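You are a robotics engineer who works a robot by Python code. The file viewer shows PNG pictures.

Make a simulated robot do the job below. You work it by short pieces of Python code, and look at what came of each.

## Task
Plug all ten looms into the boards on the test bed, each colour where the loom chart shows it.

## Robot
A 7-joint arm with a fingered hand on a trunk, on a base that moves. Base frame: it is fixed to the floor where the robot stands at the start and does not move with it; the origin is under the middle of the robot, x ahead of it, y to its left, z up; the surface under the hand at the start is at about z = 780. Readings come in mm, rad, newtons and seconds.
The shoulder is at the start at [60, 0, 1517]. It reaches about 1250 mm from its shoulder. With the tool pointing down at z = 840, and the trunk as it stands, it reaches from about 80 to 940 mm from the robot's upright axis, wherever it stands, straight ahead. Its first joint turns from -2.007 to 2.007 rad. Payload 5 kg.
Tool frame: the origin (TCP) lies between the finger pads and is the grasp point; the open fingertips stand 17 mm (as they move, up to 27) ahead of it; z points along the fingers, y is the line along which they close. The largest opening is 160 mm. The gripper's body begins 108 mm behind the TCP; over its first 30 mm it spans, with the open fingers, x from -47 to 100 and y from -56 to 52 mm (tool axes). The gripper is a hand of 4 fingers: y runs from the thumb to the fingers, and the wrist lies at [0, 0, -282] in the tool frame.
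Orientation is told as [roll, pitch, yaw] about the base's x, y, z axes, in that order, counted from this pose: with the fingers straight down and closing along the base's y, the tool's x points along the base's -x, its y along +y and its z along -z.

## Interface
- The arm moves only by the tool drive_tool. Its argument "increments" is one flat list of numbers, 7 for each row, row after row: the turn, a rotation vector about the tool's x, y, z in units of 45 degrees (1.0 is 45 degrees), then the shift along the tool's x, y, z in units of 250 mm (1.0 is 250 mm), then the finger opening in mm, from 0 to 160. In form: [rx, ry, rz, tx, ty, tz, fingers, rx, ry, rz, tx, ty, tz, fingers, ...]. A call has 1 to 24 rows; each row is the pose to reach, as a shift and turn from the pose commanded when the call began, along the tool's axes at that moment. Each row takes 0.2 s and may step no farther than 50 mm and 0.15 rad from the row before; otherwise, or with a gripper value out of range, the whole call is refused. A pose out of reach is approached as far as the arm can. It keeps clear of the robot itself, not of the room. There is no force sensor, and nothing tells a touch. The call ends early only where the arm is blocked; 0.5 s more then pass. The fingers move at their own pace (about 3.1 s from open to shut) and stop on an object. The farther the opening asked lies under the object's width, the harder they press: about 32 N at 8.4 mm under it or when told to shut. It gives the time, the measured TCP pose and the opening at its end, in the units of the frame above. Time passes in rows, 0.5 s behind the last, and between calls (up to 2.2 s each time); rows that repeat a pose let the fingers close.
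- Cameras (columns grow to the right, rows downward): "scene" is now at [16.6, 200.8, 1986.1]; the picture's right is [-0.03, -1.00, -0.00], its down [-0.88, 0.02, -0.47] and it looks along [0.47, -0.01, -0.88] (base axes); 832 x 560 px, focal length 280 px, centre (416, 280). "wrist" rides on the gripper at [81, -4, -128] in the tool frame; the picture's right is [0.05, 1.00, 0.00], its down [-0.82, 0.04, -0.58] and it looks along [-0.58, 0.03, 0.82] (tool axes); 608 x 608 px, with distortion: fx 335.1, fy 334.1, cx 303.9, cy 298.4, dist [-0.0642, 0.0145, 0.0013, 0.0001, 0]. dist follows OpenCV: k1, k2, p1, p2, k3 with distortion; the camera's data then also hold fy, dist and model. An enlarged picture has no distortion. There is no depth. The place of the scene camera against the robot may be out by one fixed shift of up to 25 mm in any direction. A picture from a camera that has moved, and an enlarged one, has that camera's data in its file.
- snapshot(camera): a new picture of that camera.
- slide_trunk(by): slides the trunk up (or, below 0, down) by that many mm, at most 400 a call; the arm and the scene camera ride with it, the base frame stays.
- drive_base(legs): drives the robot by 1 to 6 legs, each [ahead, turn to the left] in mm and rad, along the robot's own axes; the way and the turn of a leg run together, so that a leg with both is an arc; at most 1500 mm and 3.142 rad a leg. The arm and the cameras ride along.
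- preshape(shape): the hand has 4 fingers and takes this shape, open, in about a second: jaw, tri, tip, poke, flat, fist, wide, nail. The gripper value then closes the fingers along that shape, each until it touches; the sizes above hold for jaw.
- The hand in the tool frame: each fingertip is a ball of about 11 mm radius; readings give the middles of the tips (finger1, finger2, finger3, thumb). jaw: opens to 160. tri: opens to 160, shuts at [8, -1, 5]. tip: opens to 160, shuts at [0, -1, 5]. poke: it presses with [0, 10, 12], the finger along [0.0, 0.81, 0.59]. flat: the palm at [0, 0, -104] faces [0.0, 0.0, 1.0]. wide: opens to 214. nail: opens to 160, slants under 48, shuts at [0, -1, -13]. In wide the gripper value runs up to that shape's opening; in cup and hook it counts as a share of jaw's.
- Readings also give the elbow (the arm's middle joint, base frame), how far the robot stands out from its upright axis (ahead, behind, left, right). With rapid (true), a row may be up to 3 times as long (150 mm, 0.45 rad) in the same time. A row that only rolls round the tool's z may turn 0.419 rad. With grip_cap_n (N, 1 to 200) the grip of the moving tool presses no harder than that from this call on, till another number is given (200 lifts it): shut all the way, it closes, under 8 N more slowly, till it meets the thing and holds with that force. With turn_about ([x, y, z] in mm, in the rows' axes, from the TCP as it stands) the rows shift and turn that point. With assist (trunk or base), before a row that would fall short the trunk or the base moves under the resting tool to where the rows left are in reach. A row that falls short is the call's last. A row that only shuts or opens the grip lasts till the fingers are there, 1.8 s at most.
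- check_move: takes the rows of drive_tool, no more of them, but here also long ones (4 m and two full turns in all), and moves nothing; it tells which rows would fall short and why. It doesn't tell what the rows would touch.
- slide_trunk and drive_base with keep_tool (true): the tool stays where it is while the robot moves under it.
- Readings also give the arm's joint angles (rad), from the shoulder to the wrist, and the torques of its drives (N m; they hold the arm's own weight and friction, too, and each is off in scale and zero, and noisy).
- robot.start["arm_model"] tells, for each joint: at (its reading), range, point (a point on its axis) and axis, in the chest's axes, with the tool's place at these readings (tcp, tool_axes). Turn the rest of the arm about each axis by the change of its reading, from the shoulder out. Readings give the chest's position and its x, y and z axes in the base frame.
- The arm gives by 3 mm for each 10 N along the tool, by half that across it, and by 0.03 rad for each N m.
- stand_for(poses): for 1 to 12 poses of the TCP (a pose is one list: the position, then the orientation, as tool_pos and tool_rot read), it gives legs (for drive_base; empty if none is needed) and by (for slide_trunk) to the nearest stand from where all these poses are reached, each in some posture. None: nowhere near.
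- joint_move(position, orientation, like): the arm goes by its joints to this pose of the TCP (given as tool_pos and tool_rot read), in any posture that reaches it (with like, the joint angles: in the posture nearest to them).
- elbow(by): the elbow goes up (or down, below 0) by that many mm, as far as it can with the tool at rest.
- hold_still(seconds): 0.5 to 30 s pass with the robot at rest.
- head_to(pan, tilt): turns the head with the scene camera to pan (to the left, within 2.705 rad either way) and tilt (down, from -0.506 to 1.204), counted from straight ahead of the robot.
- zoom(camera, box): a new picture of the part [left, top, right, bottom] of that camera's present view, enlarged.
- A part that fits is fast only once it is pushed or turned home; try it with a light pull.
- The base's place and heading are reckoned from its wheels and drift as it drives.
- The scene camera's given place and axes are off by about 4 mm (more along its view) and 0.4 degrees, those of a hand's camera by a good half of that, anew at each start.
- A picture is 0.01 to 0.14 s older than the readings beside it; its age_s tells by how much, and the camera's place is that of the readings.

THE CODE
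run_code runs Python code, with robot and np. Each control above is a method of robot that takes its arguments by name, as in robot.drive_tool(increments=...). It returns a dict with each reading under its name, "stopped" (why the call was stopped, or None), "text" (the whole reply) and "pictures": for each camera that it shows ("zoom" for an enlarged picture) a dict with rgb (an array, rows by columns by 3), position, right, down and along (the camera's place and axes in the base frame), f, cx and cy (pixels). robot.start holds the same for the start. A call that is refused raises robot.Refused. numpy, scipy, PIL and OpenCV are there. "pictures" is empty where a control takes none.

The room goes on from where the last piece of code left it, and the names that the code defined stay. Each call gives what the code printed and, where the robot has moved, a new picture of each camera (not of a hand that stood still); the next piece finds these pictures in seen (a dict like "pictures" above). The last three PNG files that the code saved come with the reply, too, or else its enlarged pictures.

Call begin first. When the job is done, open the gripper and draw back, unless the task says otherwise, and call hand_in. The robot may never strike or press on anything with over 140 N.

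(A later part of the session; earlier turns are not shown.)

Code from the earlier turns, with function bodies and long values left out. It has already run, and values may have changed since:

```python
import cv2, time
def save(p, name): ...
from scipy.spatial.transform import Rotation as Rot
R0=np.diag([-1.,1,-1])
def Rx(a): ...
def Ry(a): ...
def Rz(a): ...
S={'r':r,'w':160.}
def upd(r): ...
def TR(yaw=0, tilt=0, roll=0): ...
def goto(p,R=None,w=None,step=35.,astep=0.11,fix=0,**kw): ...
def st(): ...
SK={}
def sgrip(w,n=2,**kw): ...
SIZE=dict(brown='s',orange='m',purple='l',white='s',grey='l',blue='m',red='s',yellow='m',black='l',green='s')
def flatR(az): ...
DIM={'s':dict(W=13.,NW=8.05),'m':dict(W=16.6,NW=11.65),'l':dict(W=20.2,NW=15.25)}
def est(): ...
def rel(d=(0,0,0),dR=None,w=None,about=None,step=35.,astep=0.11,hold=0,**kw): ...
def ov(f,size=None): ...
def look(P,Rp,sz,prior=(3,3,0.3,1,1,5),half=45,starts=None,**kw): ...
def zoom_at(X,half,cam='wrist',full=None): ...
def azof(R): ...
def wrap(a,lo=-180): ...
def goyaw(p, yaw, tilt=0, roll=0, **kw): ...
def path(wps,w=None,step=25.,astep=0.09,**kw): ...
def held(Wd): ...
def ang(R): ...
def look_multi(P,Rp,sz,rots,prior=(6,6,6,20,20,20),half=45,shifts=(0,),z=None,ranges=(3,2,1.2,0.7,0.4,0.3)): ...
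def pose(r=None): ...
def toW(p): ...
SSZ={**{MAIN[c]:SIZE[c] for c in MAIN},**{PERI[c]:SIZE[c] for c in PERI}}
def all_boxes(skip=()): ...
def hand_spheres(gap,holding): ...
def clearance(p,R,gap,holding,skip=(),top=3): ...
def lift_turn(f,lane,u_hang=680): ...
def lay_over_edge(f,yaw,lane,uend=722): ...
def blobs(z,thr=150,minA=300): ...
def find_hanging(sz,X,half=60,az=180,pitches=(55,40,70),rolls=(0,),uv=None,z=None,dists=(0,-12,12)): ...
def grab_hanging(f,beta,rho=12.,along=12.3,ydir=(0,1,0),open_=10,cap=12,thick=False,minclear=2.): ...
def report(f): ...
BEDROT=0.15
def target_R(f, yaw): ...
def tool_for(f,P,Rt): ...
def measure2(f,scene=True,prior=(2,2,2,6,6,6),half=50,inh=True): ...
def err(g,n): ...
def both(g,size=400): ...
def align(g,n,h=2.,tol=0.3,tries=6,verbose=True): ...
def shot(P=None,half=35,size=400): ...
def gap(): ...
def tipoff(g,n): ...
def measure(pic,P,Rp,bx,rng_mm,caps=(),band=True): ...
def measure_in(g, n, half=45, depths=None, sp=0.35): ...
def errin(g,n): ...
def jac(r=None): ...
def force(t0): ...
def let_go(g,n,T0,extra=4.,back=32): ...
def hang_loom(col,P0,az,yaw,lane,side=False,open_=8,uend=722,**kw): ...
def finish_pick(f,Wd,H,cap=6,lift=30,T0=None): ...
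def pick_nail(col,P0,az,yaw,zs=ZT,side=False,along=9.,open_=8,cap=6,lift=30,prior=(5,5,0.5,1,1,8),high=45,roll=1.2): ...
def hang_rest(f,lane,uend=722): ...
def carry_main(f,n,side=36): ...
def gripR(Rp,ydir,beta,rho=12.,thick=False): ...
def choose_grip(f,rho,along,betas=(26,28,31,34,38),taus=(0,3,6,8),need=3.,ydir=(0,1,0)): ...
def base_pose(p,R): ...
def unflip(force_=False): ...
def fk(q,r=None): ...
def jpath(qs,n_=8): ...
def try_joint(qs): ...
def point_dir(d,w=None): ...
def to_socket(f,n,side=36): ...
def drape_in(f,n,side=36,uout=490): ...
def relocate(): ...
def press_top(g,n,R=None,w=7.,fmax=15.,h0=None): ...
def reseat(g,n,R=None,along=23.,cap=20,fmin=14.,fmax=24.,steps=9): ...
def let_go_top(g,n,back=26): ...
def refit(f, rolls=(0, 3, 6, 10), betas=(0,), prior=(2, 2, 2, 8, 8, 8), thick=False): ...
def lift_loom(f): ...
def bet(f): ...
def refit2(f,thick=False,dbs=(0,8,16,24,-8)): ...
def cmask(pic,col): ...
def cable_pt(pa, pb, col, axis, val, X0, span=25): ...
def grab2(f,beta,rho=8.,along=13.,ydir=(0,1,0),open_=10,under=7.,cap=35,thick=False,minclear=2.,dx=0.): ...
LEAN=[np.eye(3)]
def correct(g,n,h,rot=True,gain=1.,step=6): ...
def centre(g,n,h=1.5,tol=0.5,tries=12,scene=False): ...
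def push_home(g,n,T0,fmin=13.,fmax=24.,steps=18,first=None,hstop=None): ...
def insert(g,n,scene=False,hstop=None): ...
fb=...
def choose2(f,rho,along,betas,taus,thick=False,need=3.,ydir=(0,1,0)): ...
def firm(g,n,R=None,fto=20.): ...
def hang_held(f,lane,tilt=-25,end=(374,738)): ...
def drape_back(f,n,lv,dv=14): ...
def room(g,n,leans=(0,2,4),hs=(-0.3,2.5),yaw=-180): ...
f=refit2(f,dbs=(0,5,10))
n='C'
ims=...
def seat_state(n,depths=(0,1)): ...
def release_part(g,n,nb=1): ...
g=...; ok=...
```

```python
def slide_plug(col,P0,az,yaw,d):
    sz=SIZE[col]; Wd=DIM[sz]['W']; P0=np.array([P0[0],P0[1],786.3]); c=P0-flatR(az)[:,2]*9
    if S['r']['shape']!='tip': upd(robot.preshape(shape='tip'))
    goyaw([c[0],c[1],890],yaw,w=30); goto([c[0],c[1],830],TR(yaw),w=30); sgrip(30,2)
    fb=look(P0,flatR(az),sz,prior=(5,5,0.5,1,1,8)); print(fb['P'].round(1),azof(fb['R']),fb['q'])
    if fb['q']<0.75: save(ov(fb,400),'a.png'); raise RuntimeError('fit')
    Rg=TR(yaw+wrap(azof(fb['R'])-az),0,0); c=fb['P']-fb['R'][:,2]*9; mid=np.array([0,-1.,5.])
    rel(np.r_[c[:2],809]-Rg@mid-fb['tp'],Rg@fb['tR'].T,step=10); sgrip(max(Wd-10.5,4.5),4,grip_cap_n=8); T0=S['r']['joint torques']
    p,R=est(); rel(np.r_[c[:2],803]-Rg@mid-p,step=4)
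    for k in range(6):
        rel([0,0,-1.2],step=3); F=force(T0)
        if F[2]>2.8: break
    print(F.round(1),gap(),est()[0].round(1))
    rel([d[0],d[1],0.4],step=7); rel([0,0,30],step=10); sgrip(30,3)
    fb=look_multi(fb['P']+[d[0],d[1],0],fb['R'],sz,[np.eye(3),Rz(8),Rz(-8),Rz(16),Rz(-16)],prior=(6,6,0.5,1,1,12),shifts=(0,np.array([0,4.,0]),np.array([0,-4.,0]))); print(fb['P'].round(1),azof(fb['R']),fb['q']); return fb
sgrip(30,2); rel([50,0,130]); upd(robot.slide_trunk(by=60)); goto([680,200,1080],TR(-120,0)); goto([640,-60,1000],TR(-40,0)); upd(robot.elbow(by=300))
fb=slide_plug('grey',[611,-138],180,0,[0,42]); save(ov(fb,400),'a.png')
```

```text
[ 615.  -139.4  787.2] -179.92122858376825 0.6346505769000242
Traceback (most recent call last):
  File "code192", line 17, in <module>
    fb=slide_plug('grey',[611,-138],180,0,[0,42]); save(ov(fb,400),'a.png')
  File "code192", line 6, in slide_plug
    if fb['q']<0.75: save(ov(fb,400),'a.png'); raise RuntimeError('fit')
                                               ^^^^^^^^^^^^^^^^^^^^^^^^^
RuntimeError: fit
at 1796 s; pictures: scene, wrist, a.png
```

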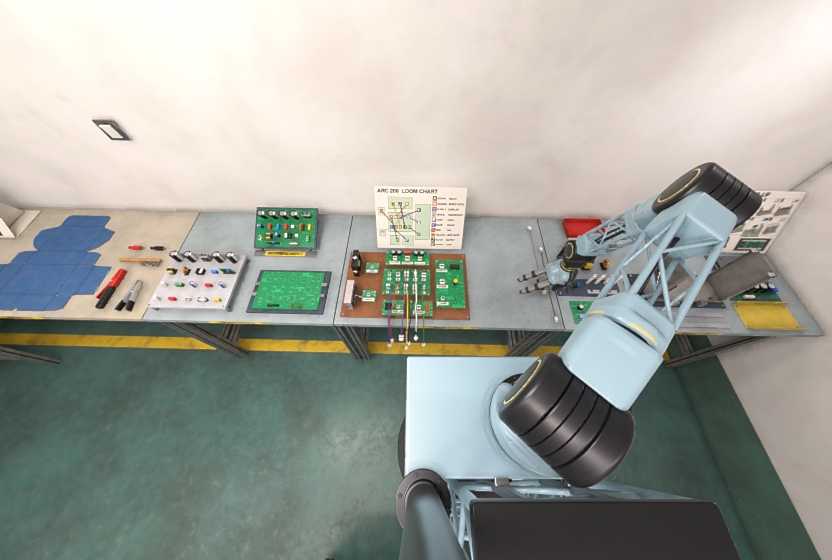

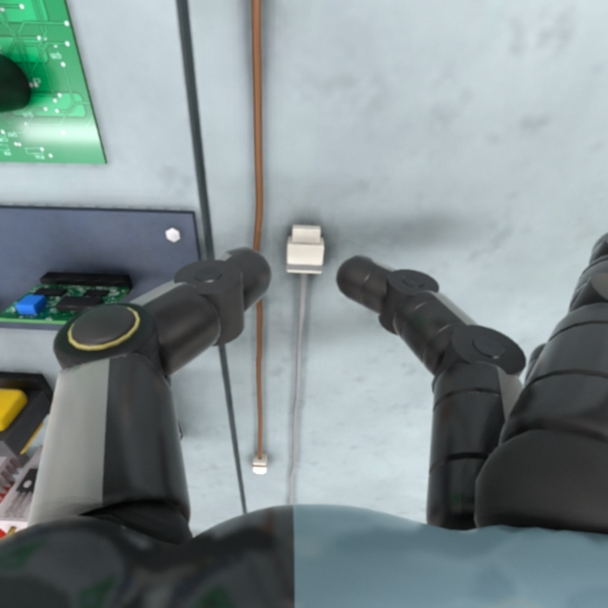

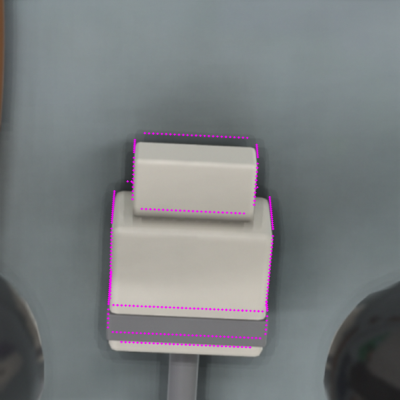

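```python
fb=slide_plug('grey',[616.5,-139.4],180,0,[0,42]); save(ov(fb,400),'a.png')
```

```text
[ 616.8 -140.   786.9] -179.8261893716416 0.8973841853036569
[-0.8  0.5  3.7] 33.0 [ 626.4 -140.   805.7]
[616.7 -97.7 786.9] 175.62852858935537 0.878557324307182
at 1809 s; pictures: scene, wrist, a.png
```

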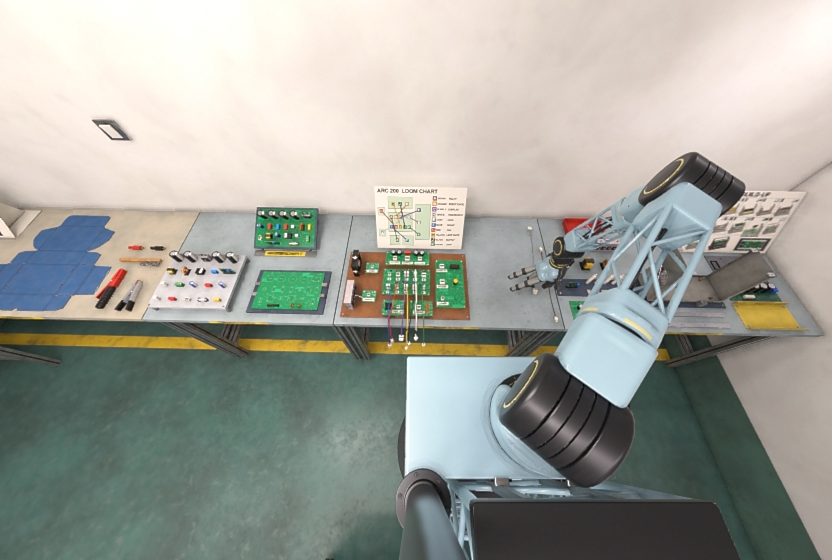

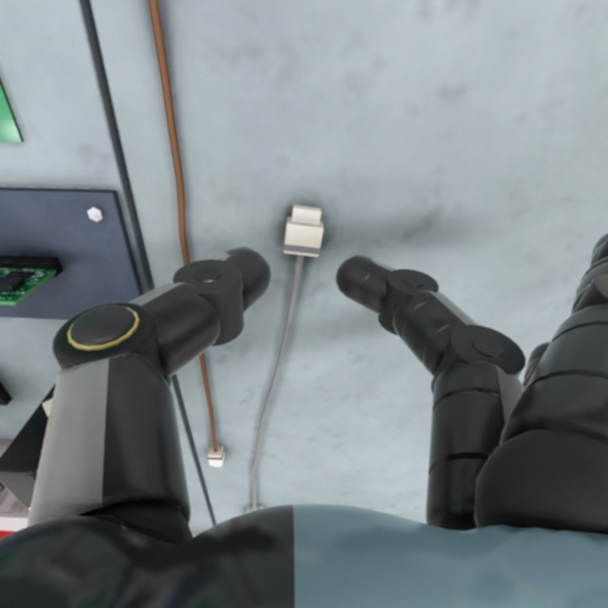

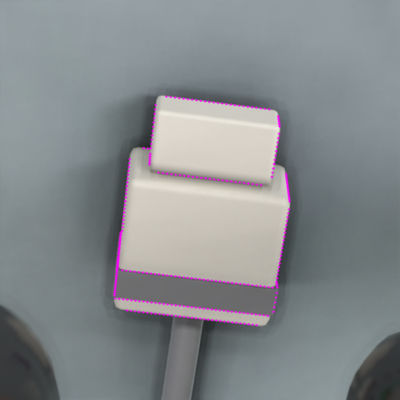

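```python
rel([0,0,60]); f=pick_nail('grey',[616.7,-97.7],175.6,-4.4,open_=8,roll=1.2)
p,R=pose(); path([([p[0]+10,p[1]+40,930],TR(0)),([p[0]+80,p[1]+90,1050],None)],step=18); held(20)
z=zoom_at(pose()[0]+[30,0,-40],40,'scene'); save(z,'a.png'); st()
```

```text
found [616.7 -98.2 786.7] 175.3 0.91
 at grip Pt [ 9.12 -0.92 -7.78] nose_t [1.    0.004 0.014] wid_t [-0.004  1.     0.021] q 0.99 [-0.3  0.9  4.2]
 held 39.8 Pt [ 9.13 -1.64 -7.4 ] nose_t [1.    0.009 0.006] wid_t [-0.009  1.     0.024] q 0.98
t 1823.8 p [ 706.5   -8.8 1048.4] z [ 0.001 -0.    -1.   ] y [ 0.004  1.    -0.   ] w 15.1 q [0.621, 1.005, 0.365, 1.676, -0.592, 0.571, -1.45] trunk 171.0
at 1824 s; pictures: scene, wrist, a.png
```

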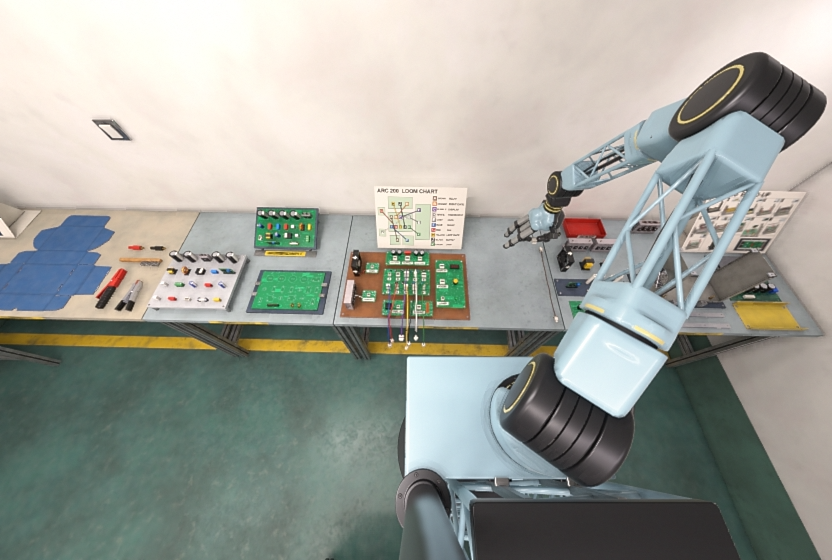

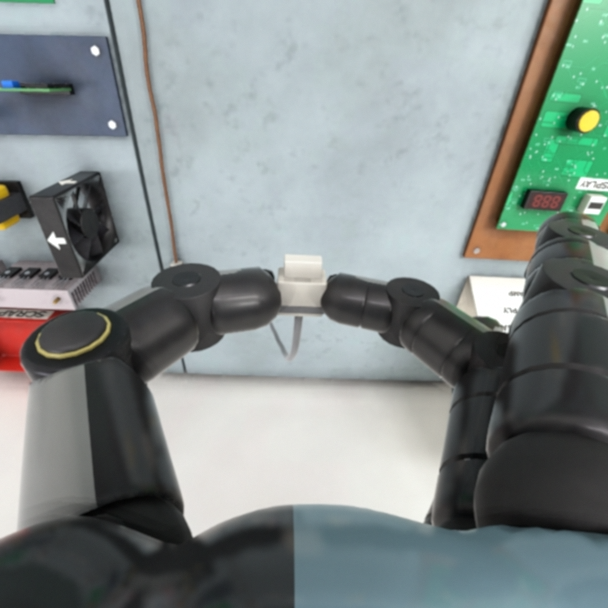

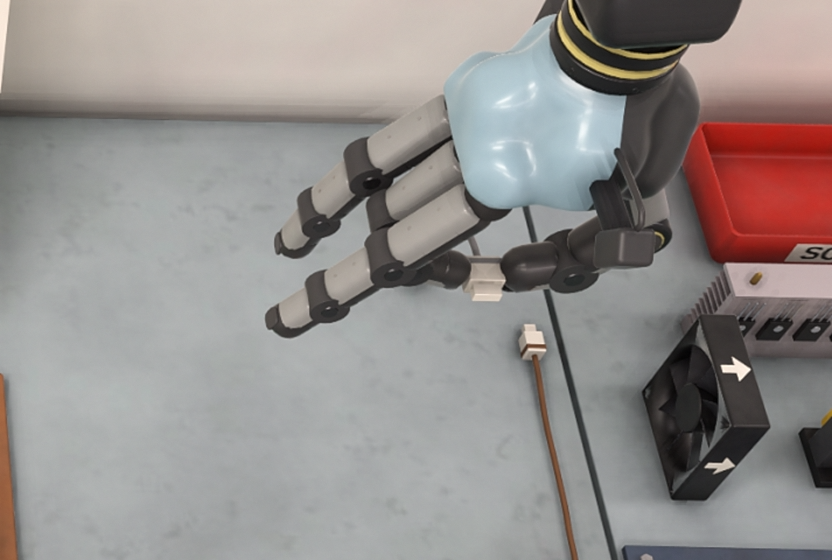

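```python
path([([620,20,980],None)],step=18)
lane=-45; hang_held(f,lane,end=(373,734))
f=find_hanging('l',[384,lane,712],half=55,pitches=(56,66,46),dists=(0,-10,10)); save(ov(f,500),'a.png'); st()
beta=choose2(f,5,14.5,(26,29,32),(0,4,8,12))
```

```text
t 1832.6 p [372.3 -46.4 734.7] z [ 0.423 -0.005 -0.906] y [ 0.002  1.    -0.005] w 15.1 q [0.532, 1.625, -0.284, 2.037, -0.541, -1.023, -1.599] trunk 171.0
 hanging [379.9 -45.4 714.8] nose [-0.57  0.01 -0.82] pitch 55.4 az 178.7 | wid [ 0.04  1.   -0.01] 0.94
t 1840.0 p [375.7 -45.9 791.3] z [ 0.085  0.001 -0.996] y [-0.004  1.     0.001] w 38.8 q [0.436, 1.419, -0.267, 2.066, -0.656, -0.511, -1.414] trunk 164.0
 beta 29 tau 4 clear 5.4 y [0.03 0.99 0.1 ]
at 1840 s; pictures: scene, wrist, a.png
```

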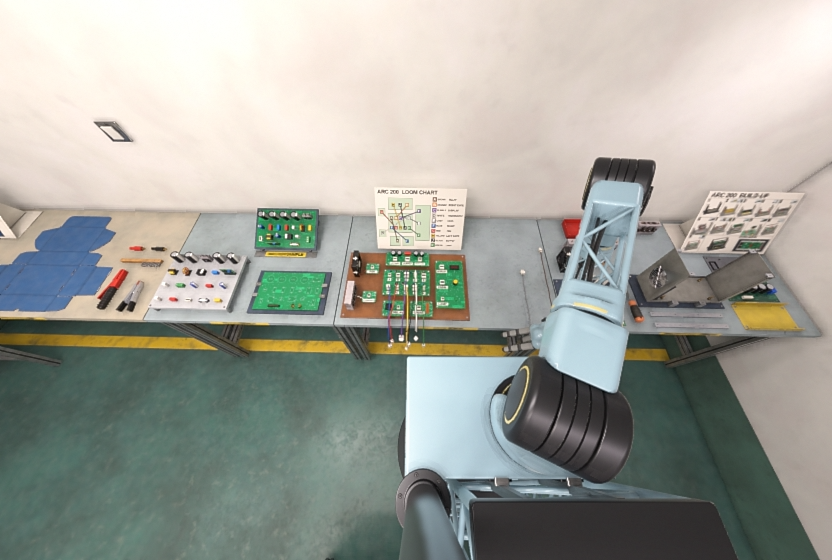

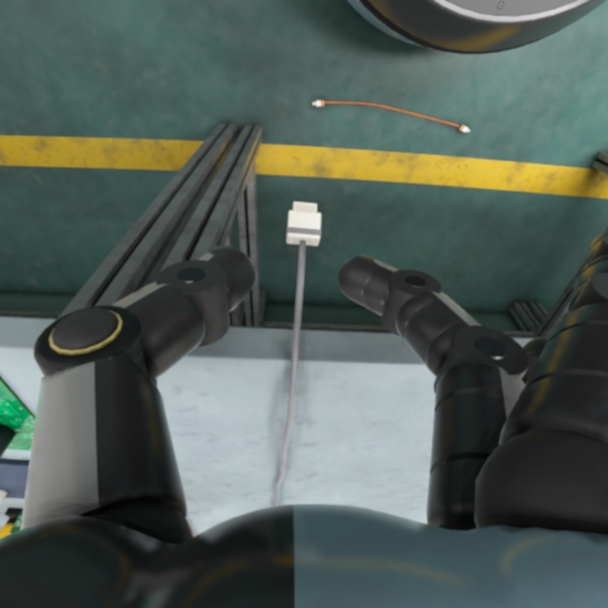

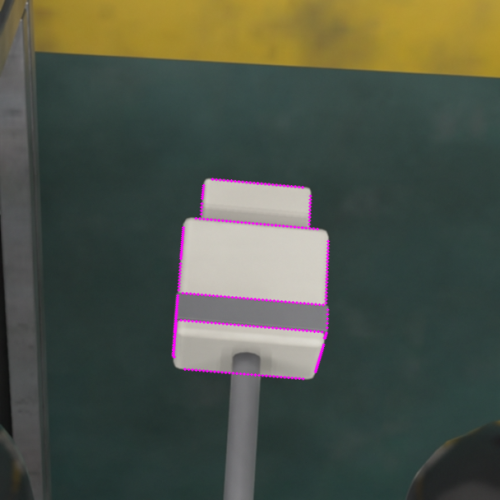

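```python
beta=choose2(f,3,14.8,(27,29,32),(4,8,12))
f=grab2(f,beta,rho=3,along=14.8,under=7); upd(robot.hold_still(seconds=0.6)); sgrip(0,3,grip_cap_n=30); f=refit2(f,dbs=(0,5)); report(f); print(bet(f),gap()); ims=[ov(f,300)]
room(f,'E',leans=(0,-2),hs=(2.5,4))
p,R=pose(); v0=p[1]
for wp in ([(p+[-12,4,0],None),([375,v0,820],TR(0,0)),([470,v0+10,950],TR(0,15))],[([600,v0+40,1120],None)],[([610,100,1185],TR(-40,12))]):
    path(wp,step=22); f=refit2(f,dbs=(0,5,10)); report(f); print(bet(f),gap()); ims.append(ov(f,300))
save(np.hstack(ims),'a.png'); st()
```

```text
beta 27 tau 4 clear 4.8 y [0.01 1.   0.07]
 clear [(5.0, 'bench', 'outer-30'), (27.3, 'beam', 'outer-30')]
 before Pt [ 6.33 -2.38 18.16] nose_t [ 0.453 -0.054  0.89 ] wid_t [-0.039  0.996  0.08 ] q 0.95
 in hand Pt [ 5.96 -1.44 17.67] nose_t [ 0.441 -0.045  0.896] wid_t [-0.037  0.997  0.068] q 0.99 | finger in plug [  1.1  18.2 -14.1] thumb [ -0.5 -19.9 -14.1]
 beta 26.2 gap 38.1 [[29.9, 99.4, 2.5], [0.0, 17.4, 6.1], [-29.7, 97.5, 3.6], [-0.2, -20.7, 2.8]]
 in hand Pt [ 5.98 -1.44 17.43] nose_t [ 0.442 -0.047  0.896] wid_t [-0.033  0.997  0.068] q 1.00 | finger in plug [  0.9  18.2 -13.9] thumb [ -0.6 -19.9 -13.9]
26.2 38.1
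0 2.5 [(-2.2, 'pD', 'thumb'), (0.0, 'sDISP', 'outer+30'), (8.1, 'rightb', 'outer+30')]
0 4 [(-1.1, 'pD', 'thumb'), (1.2, 'sDISP', 'outer+30'), (9.6, 'rightb', 'outer+30')]
-2 2.5 [(-2.1, 'sDISP', 'outer+30'), (-1.0, 'pD', 'thumb'), (4.8, 'rightb', 'outer+30')]
-2 4 [(-1.2, 'sDISP', 'outer+30'), (0.1, 'pD', 'thumb'), (6.3, 'rightb', 'outer+30')]
 in hand Pt [ 5.51 -1.18 18.7 ] nose_t [ 0.454 -0.032  0.89 ] wid_t [-0.017  0.999  0.044] q 0.95 | finger in plug [  1.6  18.1 -14.6] thumb [  1.1 -20.1 -15.1]
27.0 38.1
 in hand Pt [ 5.49 -0.99 18.69] nose_t [ 0.464 -0.039  0.885] wid_t [-0.016  0.998  0.053] q 0.94 | finger in plug [  1.8  17.8 -14.7] thumb [  1.3 -18.8 -14.9]
27.7 36.5
 in hand Pt [ 5.62 -1.17 18.54] nose_t [ 0.465 -0.055  0.884] wid_t [-0.028  0.997  0.076] q 0.93 | finger in plug [  2.   17.7 -14.9] thumb [  0.7 -18.8 -14.6]
27.8 36.5
t 1856.1 p [ 610.8  100.8 1183.2] z [-0.159  0.132 -0.978] y [ 0.645  0.764 -0.002] w 17.0 q [0.593, 0.726, 0.407, 1.915, -0.257, 0.754, -0.895] trunk 164.0
at 1857 s; pictures: scene, wrist, a.png
```

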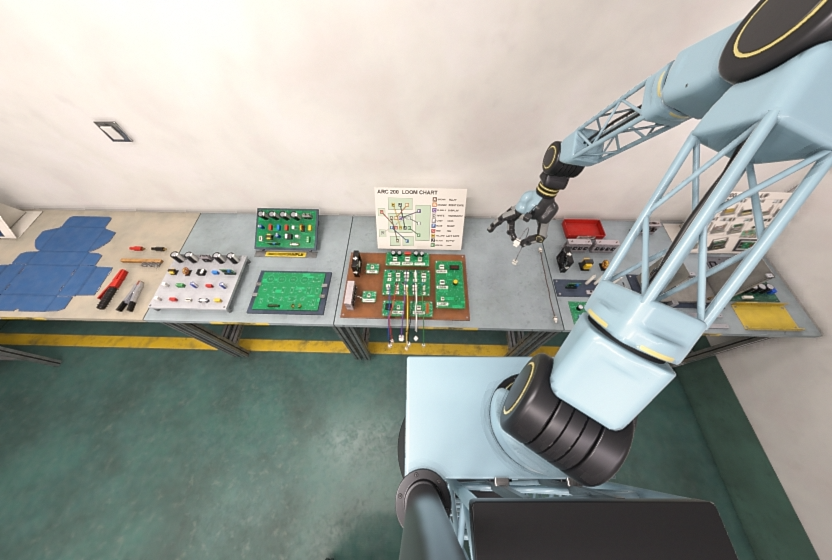

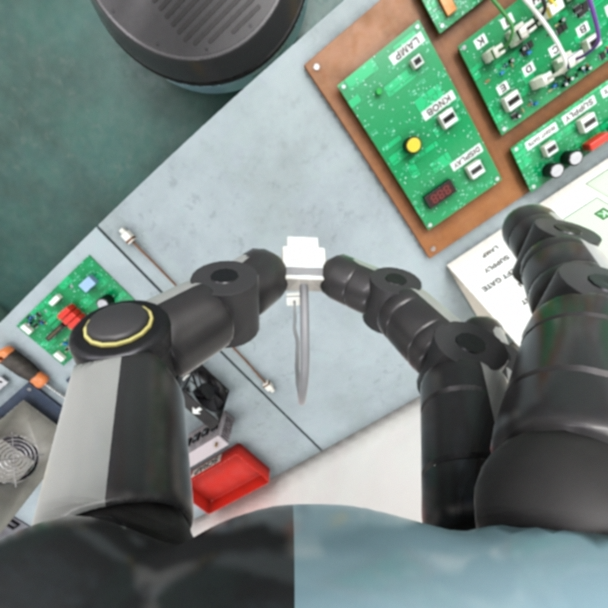

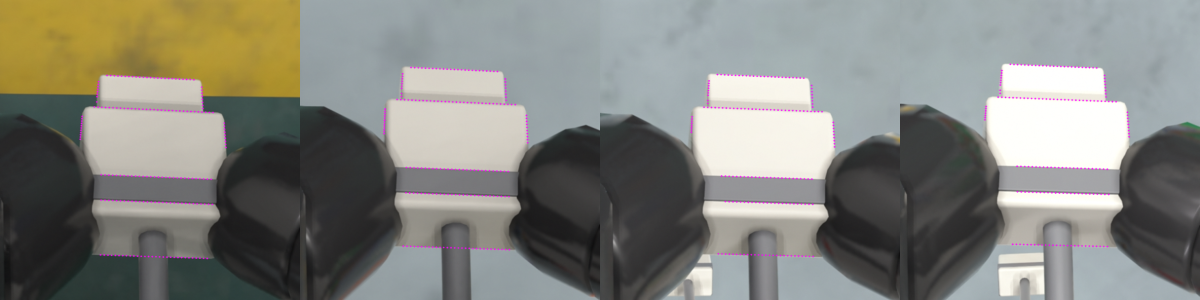

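```python
goto([600,190,1200],TR(-100,8),astep=0.11); goto([550,290,1205],TR(-150,0),astep=0.11); held(18)
f=refit2(f,dbs=(0,5,10)); print(bet(f),gap())
if bet(f)>40: raise RuntimeError('pivot')
n='E'; g=drape_back(f,n,345,dv=0); room(g,n,leans=(0,-1.5),hs=(3,4.5))
```

```text
27.7 36.5
tip off [-0.62  1.84 23.15] lean(u,v) 0.1 0.2 yaw 0.1 q 1.00 loc (143, np.float64(0.11)) 27.8
 in hand Pt [ 6.36 -1.36 17.54] nose_t [ 0.465 -0.061  0.883] wid_t [-0.022  0.996  0.081] q 1.00 | finger in plug [  0.9  17.9 -14.5] thumb [ -0.3 -18.6 -13.9]
t 1878.6 p [681.9 414.8 862.1] z [-0.461 -0.078 -0.884] y [ 0.062 -0.996  0.056] w 17.1 q [-0.396, 1.506, -0.271, 1.066, 0.387, 1.108, 1.59] trunk 164.0
0 3 [(-1.7, 'pD', 'thumb'), (1.4, 'sDISP', 'outer+30'), (9.5, 'rightb', 'outer+30')]
0 4.5 [(-0.6, 'pD', 'thumb'), (2.6, 'sDISP', 'outer+30'), (11.0, 'rightb', 'outer+30')]
-1.5 3 [(-0.8, 'pD', 'thumb'), (-0.4, 'sDISP', 'outer+30'), (7.1, 'rightb', 'outer+30')]
-1.5 4.5 [(0.3, 'pD', 'thumb'), (0.7, 'sDISP', 'outer+30'), (8.6, 'rightb', 'outer+30')]
at 1879 s; pictures: scene, wrist, a.png
```

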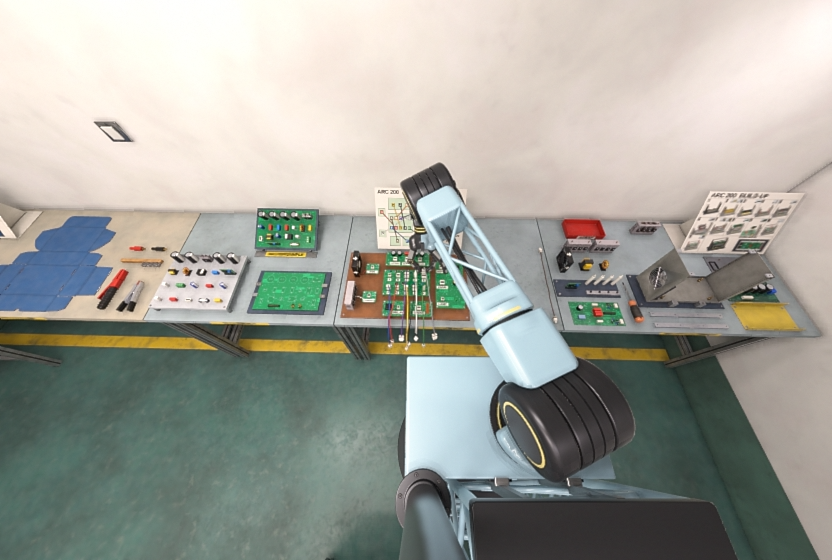

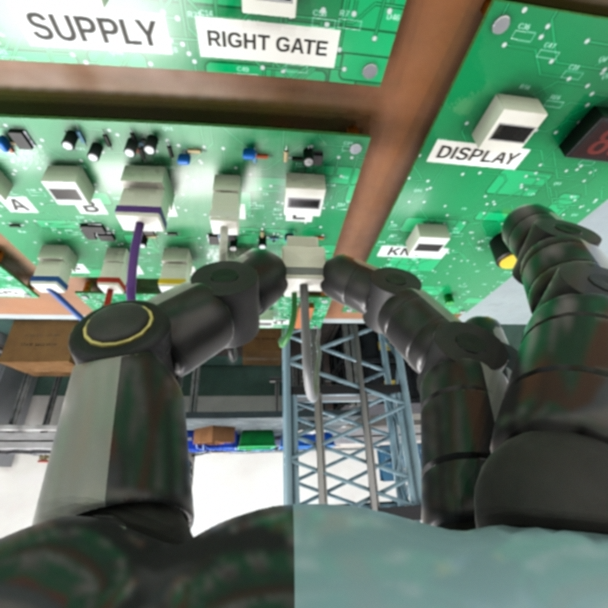

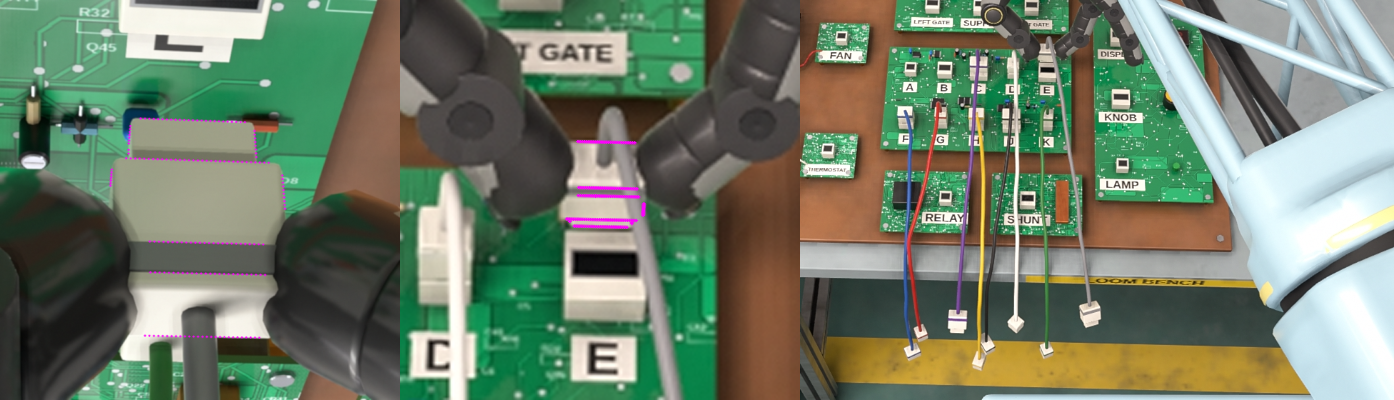

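```python
LEAN[0]=Rx(0.8)
g,ok=insert(g,n,scene='fit',hstop=3.7); print(ok); ims=[ov(g,400)]
if ok=='part':
    LEAN[0]=np.eye(3); g=release_part(g,n,nb=-1); gd=seat_state('D'); ims+=[ov(g,400),ov(gd,400)]
save(np.hstack(ims),'a.png')
```

```text
tip off [ 0.41 -0.45  1.28] lean(u,v) -0.1 0.3 yaw 0.0 q 0.97 loc (137, np.float64(0.12))
   h 8.10 lean 0.3 0.4 q 0.99 Pt [ 6.5 -1.3 17.3] gap 36.5 F [ 0.4 -0.5  0.4] (2.1, 'pD', 'thumb')
   h 6.67 lean -0.8 1.4 q 0.99 Pt [ 6.1 -1.5 17.3] gap 36.5 F [-0.2  0.7  3.1] (1.4, 'pD', 'thumb')
   h 6.46 lean -1.4 1.3 q 0.99 Pt [ 5.9 -1.5 17.4] gap 36.5 F [-0.7  1.8  5.5] (1.1, 'pD', 'thumb')
   h 4.86 lean -0.8 1.3 q 0.99 Pt [ 6.  -1.3 17.2] gap 36.5 F [0.  0.3 7.1] (-0.4, 'pD', 'thumb')
   h 4.84 lean -0.8 1.4 q 0.99 Pt [ 6.  -1.4 17.1] gap 36.5 F [0.4 0.8 8.6] (-0.4, 'pD', 'thumb')
   h 4.27 lean -0.6 2.0 q 1.00 Pt [ 6.  -1.2 16.9] gap 36.5 F [ 0.4 -0.5 11.5] (-1.0, 'pD', 'thumb')
   h 3.65 lean -1.1 2.6 q 1.00 Pt [ 5.9 -1.2 16.8] gap 36.2 F [ 0.3 -0.7 12.7] (-1.4, 'pD', 'thumb')
part
   open 42.8
   E h 4.02 lean 2.6 9.3 q 0.92
   D h 0.63 lean 1.7 -6.0 q 0.79
at 1893 s; pictures: scene, wrist, a.png
```

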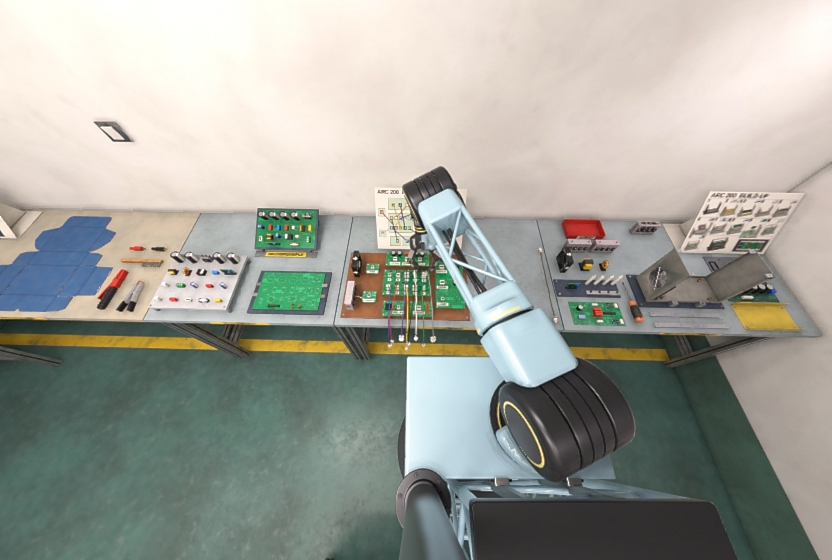

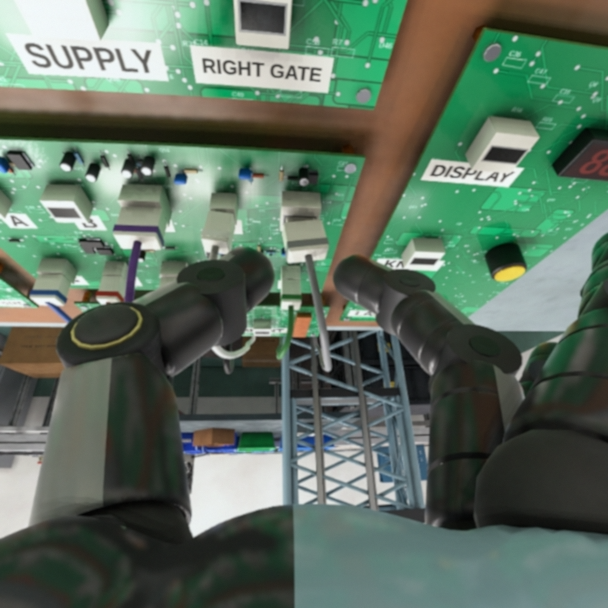

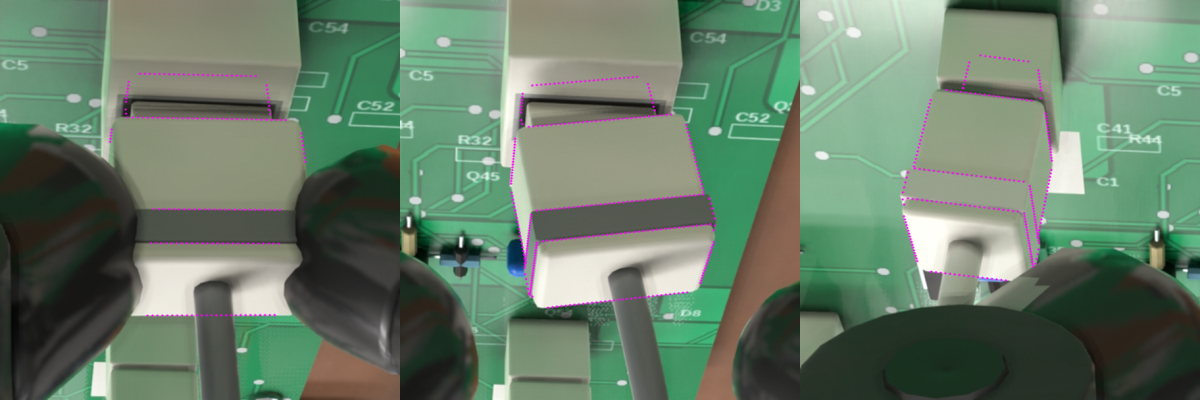

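```python
def reseat(g,n,R=None,along=23.,cap=20,fmin=14.,fmax=24.,steps=11):
    X=SK[n]; Wd=DIM[SSZ[n]]['W']; R=TR(-180+BEDROT,-22,0) if R is None else R; mid=np.array([0,-1.,5.])
    top=g['P']-g['R'][:,2]*along
    p,R1=g['tp'],g['tR']
    rel(top+[0,0,9]-R@mid-p,R@R1.T,step=8); sgrip(Wd-1.5,3)
    p,R1=relocate(); rel(top+[0,0,2]-R@mid-p,step=4); T0=S['r']['joint torques']
    p,R1=relocate(); rel(top-R@mid-p,step=4); print('   open gap',gap(),force(T0).round(1))
    sgrip(Wd-10 if Wd>15 else 4,3,grip_cap_n=10); sgrip(0,3,grip_cap_n=cap); g=measure_in(g,n,depths=[max(g['h'],0)]); print('   closed',gap(),force(T0).round(1),'h %.2f q %.2f'%(g['h'],g['q']))
    for k in range(3):
        a=g['R'][:,2]
        if np.degrees(np.arccos(-a[2]))<4.5: break
        rel(np.r_[np.clip(a[:2]*22*0.7,-1.8,1.8),-0.8],step=3); g=measure_in(g,n); print('   straighten h %.2f lean %.1f %.1f'%(g['h'],np.degrees(g['R'][0,2]),np.degrees(g['R'][1,2])),force(T0).round(1))
    g,ok=push_home(g,n,T0,fmin=fmin,fmax=fmax,steps=steps); g['T0']=T0; return g,ok
g,ok=reseat(g,n,R=TR(-180+BEDROT,-18,-2),along=23.); print(ok)
if ok is True: g=let_go_top(g,n); gd=seat_state('D')
save(ov(g,400),'a.png')
```

```text
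open gap 41.8 [-0.3  0.7 -0.2]
   closed 32.1 [ 0.2 -1.2  1.9] h 3.93 q 0.99
   straighten h 3.81 lean 2.2 19.1 [-0.5 -3.2  2.6]
   straighten h 3.72 lean 0.1 18.7 [-1.2 -4.9  4.1]
   straighten h 3.57 lean -1.5 19.6 [-1.4 -7.   6.7]
   h 3.51 lean -2.5 19.9 q 0.98 Pt [ 5.9 -0.8 27.9] gap 31.7 F [-0.6 -7.7  9.2] (8.2, 'sDISP', 'outer+30')
False
at 1902 s; pictures: scene, wrist, a.png
```

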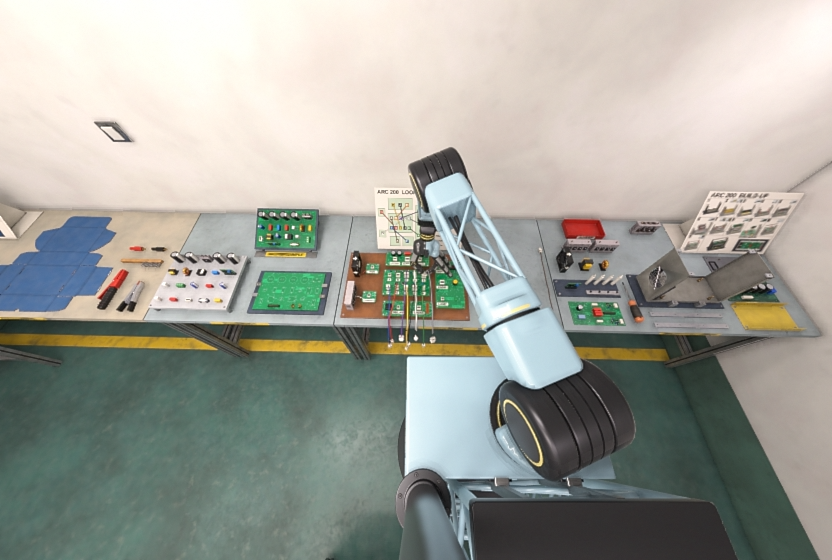

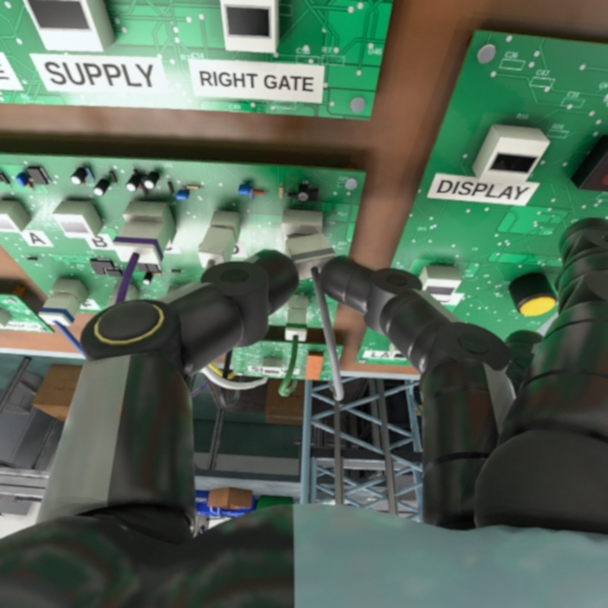

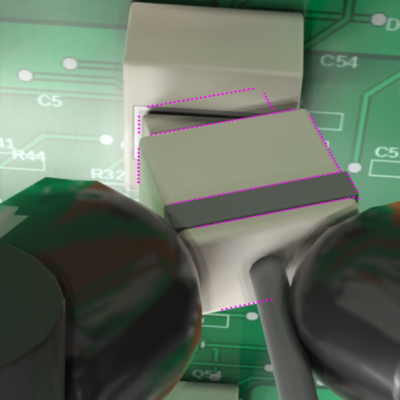

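```python
T0=g['T0']; ims=[]
def upright_step(g,n,T0,maxdeg=4.,fz=4.):
    X=SK[n]; a=g['R'][:,2]; Q=g['P']+a*(X[2]-g['P'][2])/a[2]; rv=np.cross(a,[0,0,-1.]); an=np.arcsin(np.linalg.norm(rv)); rv*=min(an,np.radians(maxdeg))/max(np.linalg.norm(rv),1e-9)
    F=force(T0); d=np.r_[0.12*F[:2],0.22*(F[2]-fz)]
    rel(np.clip(d,-1.5,1.5),Rot.from_rotvec(rv).as_matrix(),about=g['tR'].T@(Q-g['tp']),step=3,astep=0.04)
    g['R']=Rot.from_rotvec(rv*0.6).as_matrix()@g['R']; g=measure_in(g,n,depths=[g['h'],g['h']+1,max(g['h']-1,0)],sp=0.6); F=force(T0)
    print('   h %.2f lean %.1f %.1f q %.2f gap %.1f'%(g['h'],np.degrees(g['R'][0,2]),np.degrees(g['R'][1,2]),g['q'],gap()),F.round(1),clearance(g['tp'],g['tR'],gap(),True,skip=('s'+n,'p'+n),top=1)); return g
for k in range(4):
    g=upright_step(g,n,T0); ims.append(ov(g,330))
    if g['q']<0.6 or gap()<26: break
save(np.hstack(ims),'a.png')
```

```text
h 3.96 lean 0.6 16.5 q 0.99 gap 31.7 [-0.9 -4.5  5.8] [(8.4, 'pD', 'thumb')]
   h 4.12 lean 1.7 11.4 q 0.99 gap 31.7 [-0.9 -3.6  7.1] [(6.1, 'pD', 'thumb')]
   h 4.14 lean 0.8 7.4 q 1.00 gap 31.7 [-1.8 -1.8  5. ] [(3.6, 'pD', 'thumb')]
   h 4.18 lean 2.6 2.0 q 0.99 gap 31.7 [ 0.1 -1.3  4. ] [(1.1, 'pD', 'thumb')]
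at 1907 s; pictures: scene, wrist, a.png
```

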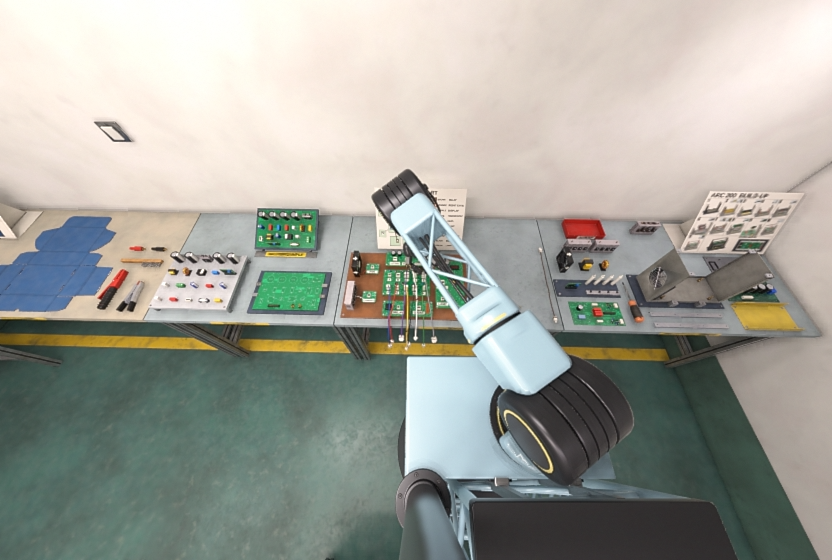

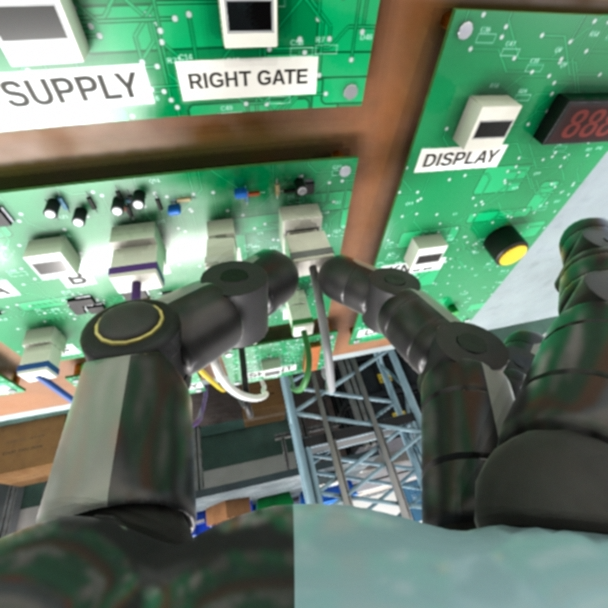

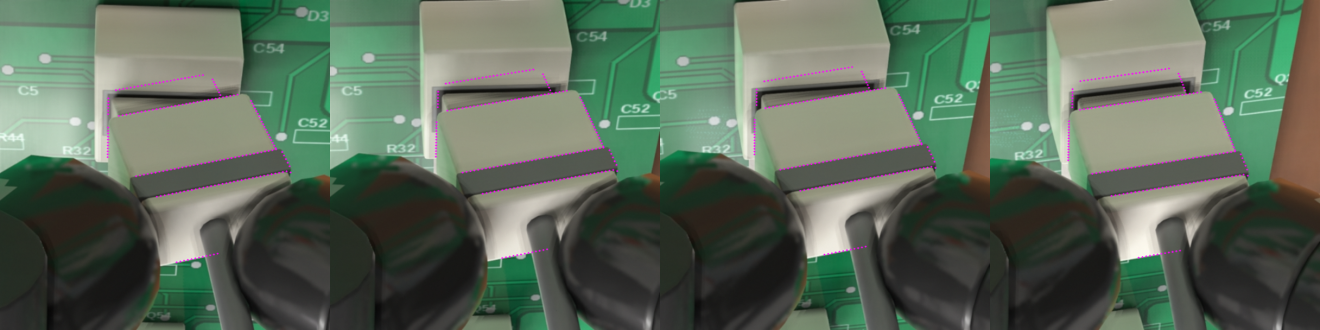

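```python
g,ok=push_home(g,n,T0,hstop=2.0,steps=5); print(ok); ims=[ov(g,400)]
rel([0,0,2.5],w=DIM['l']['W']-6,step=3,hold=3); print(gap()); rel([0,0,9],step=4); sgrip(26,2)
p,R=pose(); Rn=TR(-180+BEDROT,-20,0); goto(SK[n]+[10,0,56],Rn,step=8,astep=0.06)
g=seat_state('E',(g['h'],g['h']+1.5)); gd=seat_state('D'); save(np.hstack(ims+[ov(g,400),ov(gd,400)]),'a.png')
```

```text
h 3.64 lean 1.4 2.7 q 0.99 Pt [ 7.6 -0.7 27.8] gap 31.7 F [-0.9 -2.5  8.4] (0.5, 'pD', 'thumb')
   h 0.53 lean -0.6 2.3 q 0.99 Pt [ 6.9 -0.4 28.3] gap 31.7 F [-1.2 -2.4  6. ] (-2.0, 'pD', 'thumb')
part
37.1
   E h 0.25 lean 1.0 0.6 q 0.98
   D h 1.11 lean 3.1 -6.6 q 0.78
at 1914 s; pictures: scene, wrist, a.png
```

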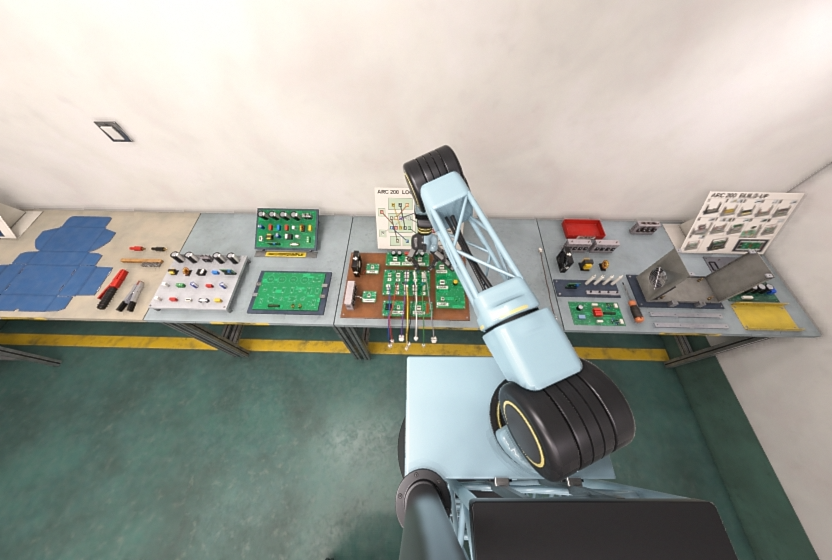

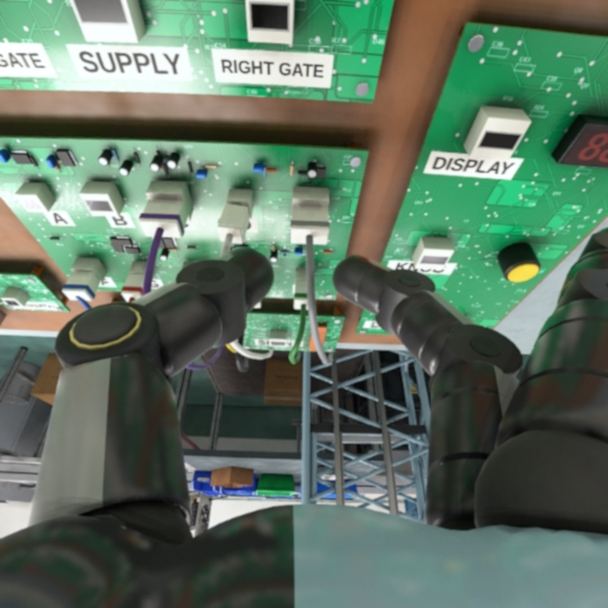

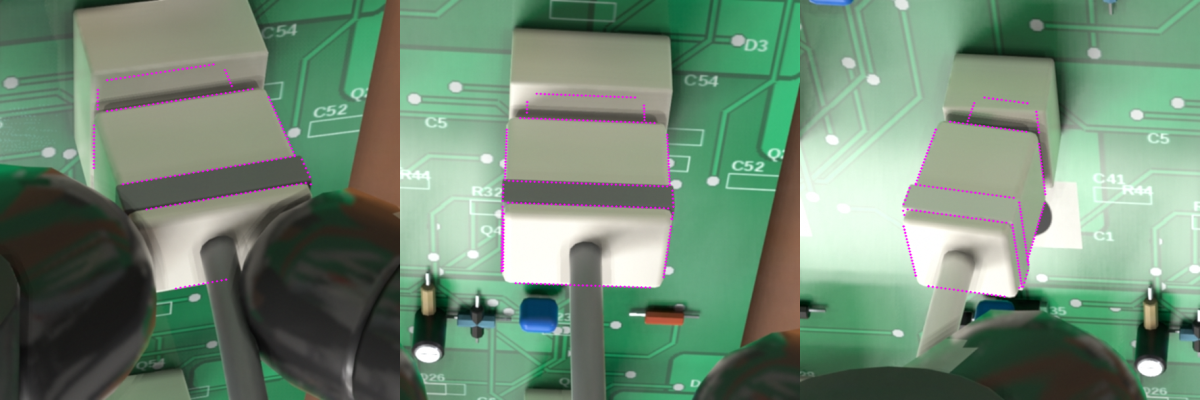

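```python
g=firm(g,'E',R=TR(-180+BEDROT,-18,1),fto=15); ims=[ov(g,400)]
rel([22,0,26],step=10); rel([0,40,0],step=10); rel([-16,0,-14],step=8)
gd=seat_state('D',(1,0.3)); ims.append(ov(gd,400)); save(np.hstack(ims),'a.png')
```

```text
h -0.85 lean -0.5 -1.3 q 0.98 F [-2.2 -0.8 11.9]
   h -0.78 lean -0.5 -0.8 q 0.98 F [-1.6 -1.2 15.5]
   E h -0.51 lean 0.6 -0.1 q 0.94
   D h 1.27 lean 4.0 -5.6 q 0.76
at 1930 s; pictures: scene, wrist, a.png
```

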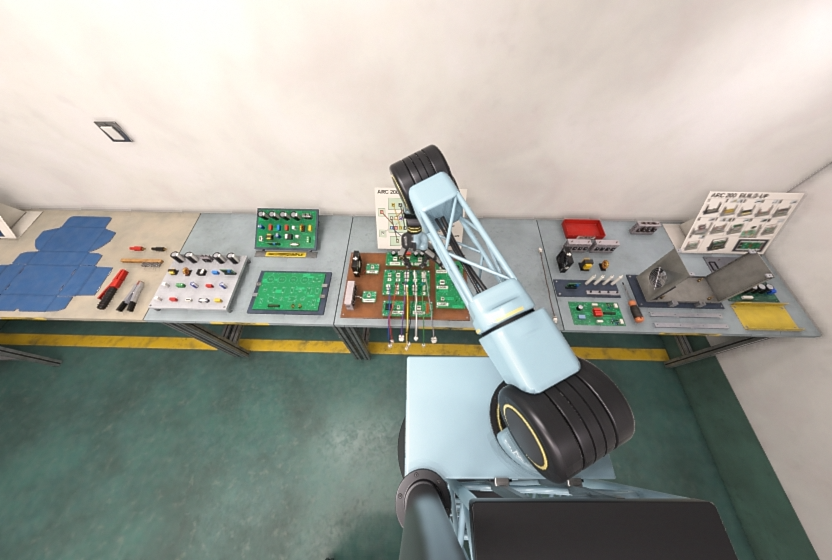

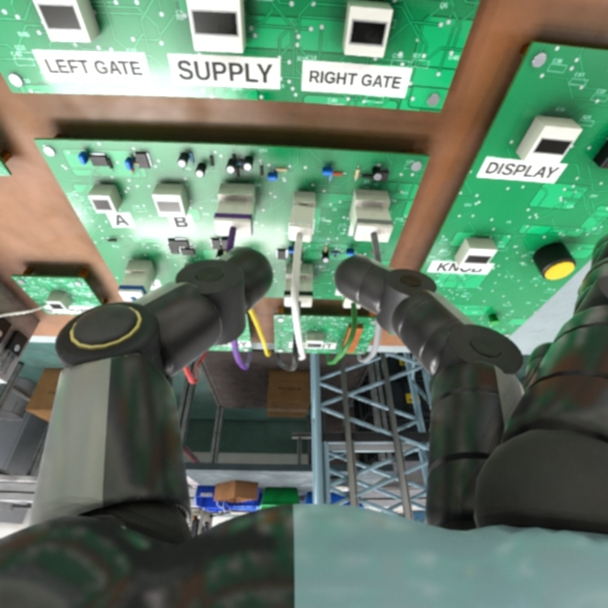

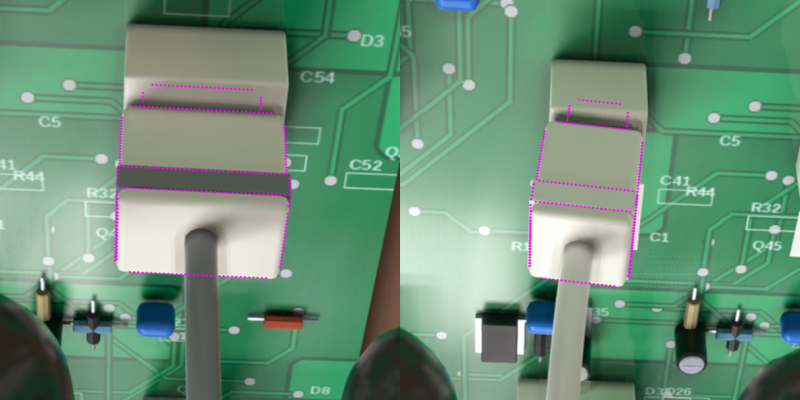

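```python
gd,ok=reseat(gd,'D',R=TR(-180+BEDROT,-24,4),along=23.3,fmin=17,fmax=23); print(ok); ims=[ov(gd,330)]
if ok is True or (gd['h']<0.4 and abs(gd['R'][1,2])<0.05):
    gd=let_go_top(gd,'D'); ims+=[ov(gd,330),ov(seat_state('C'),330),ov(seat_state('E'),330)]
save(np.hstack(ims),'a.png')
```

```text
open gap 32.7 [ 0.  -0.4  2.4]
   closed 27.2 [0.2 0.1 1.1] h 0.99 q 0.91
   straighten h 0.74 lean 1.6 -1.6 [-1.1  0.9  1.7]
   h 0.42 lean 0.2 -0.1 q 0.86 Pt [10.  -1.9 26.1] gap 27.2 F [-1.2  0.9  5.4] (3.8, 'pC', 'thumb')
   h -0.03 lean -2.0 0.2 q 0.84 Pt [ 9.4 -1.6 25.3] gap 28.7 F [-2.   0.5  8.9] (2.1, 'pC', 'thumb')
   h -0.10 lean -2.0 0.8 q 0.84 Pt [ 9.3 -1.7 24.8] gap 28.7 F [-1.1  1.3 13.4] (1.8, 'pC', 'thumb')
   h 0.23 lean -3.0 0.4 q 0.85 Pt [ 9.1 -1.3 24.3] gap 28.7 F [-1.6  0.6 16.2] (1.4, 'pC', 'thumb')
   h 0.19 lean -3.5 0.3 q 0.88 Pt [ 8.7 -0.9 23.8] gap 27.2 F [-2.   0.2 19.1] (1.4, 'pC', 'thumb')
   h 0.83 lean -5.6 0.3 q 0.87 Pt [ 8.6 -0.7 22.8] gap 28.1 F [-1.2 -0.1 21.9] (0.6, 'pC', 'thumb')
   h -0.16 lean -1.0 0.3 q 0.85 Pt [ 9.3 -0.7 23.2] gap 28.1 F [ 0.6  0.5 24.6] (0.4, 'pC', 'thumb')
True
   D h -0.21 lean -0.0 0.3 q 0.85
   C h -0.03 lean 0.6 -0.5 q 0.98
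   E h -0.01 lean 2.7 0.3 q 0.94
at 1948 s; pictures: scene, wrist, a.png
```

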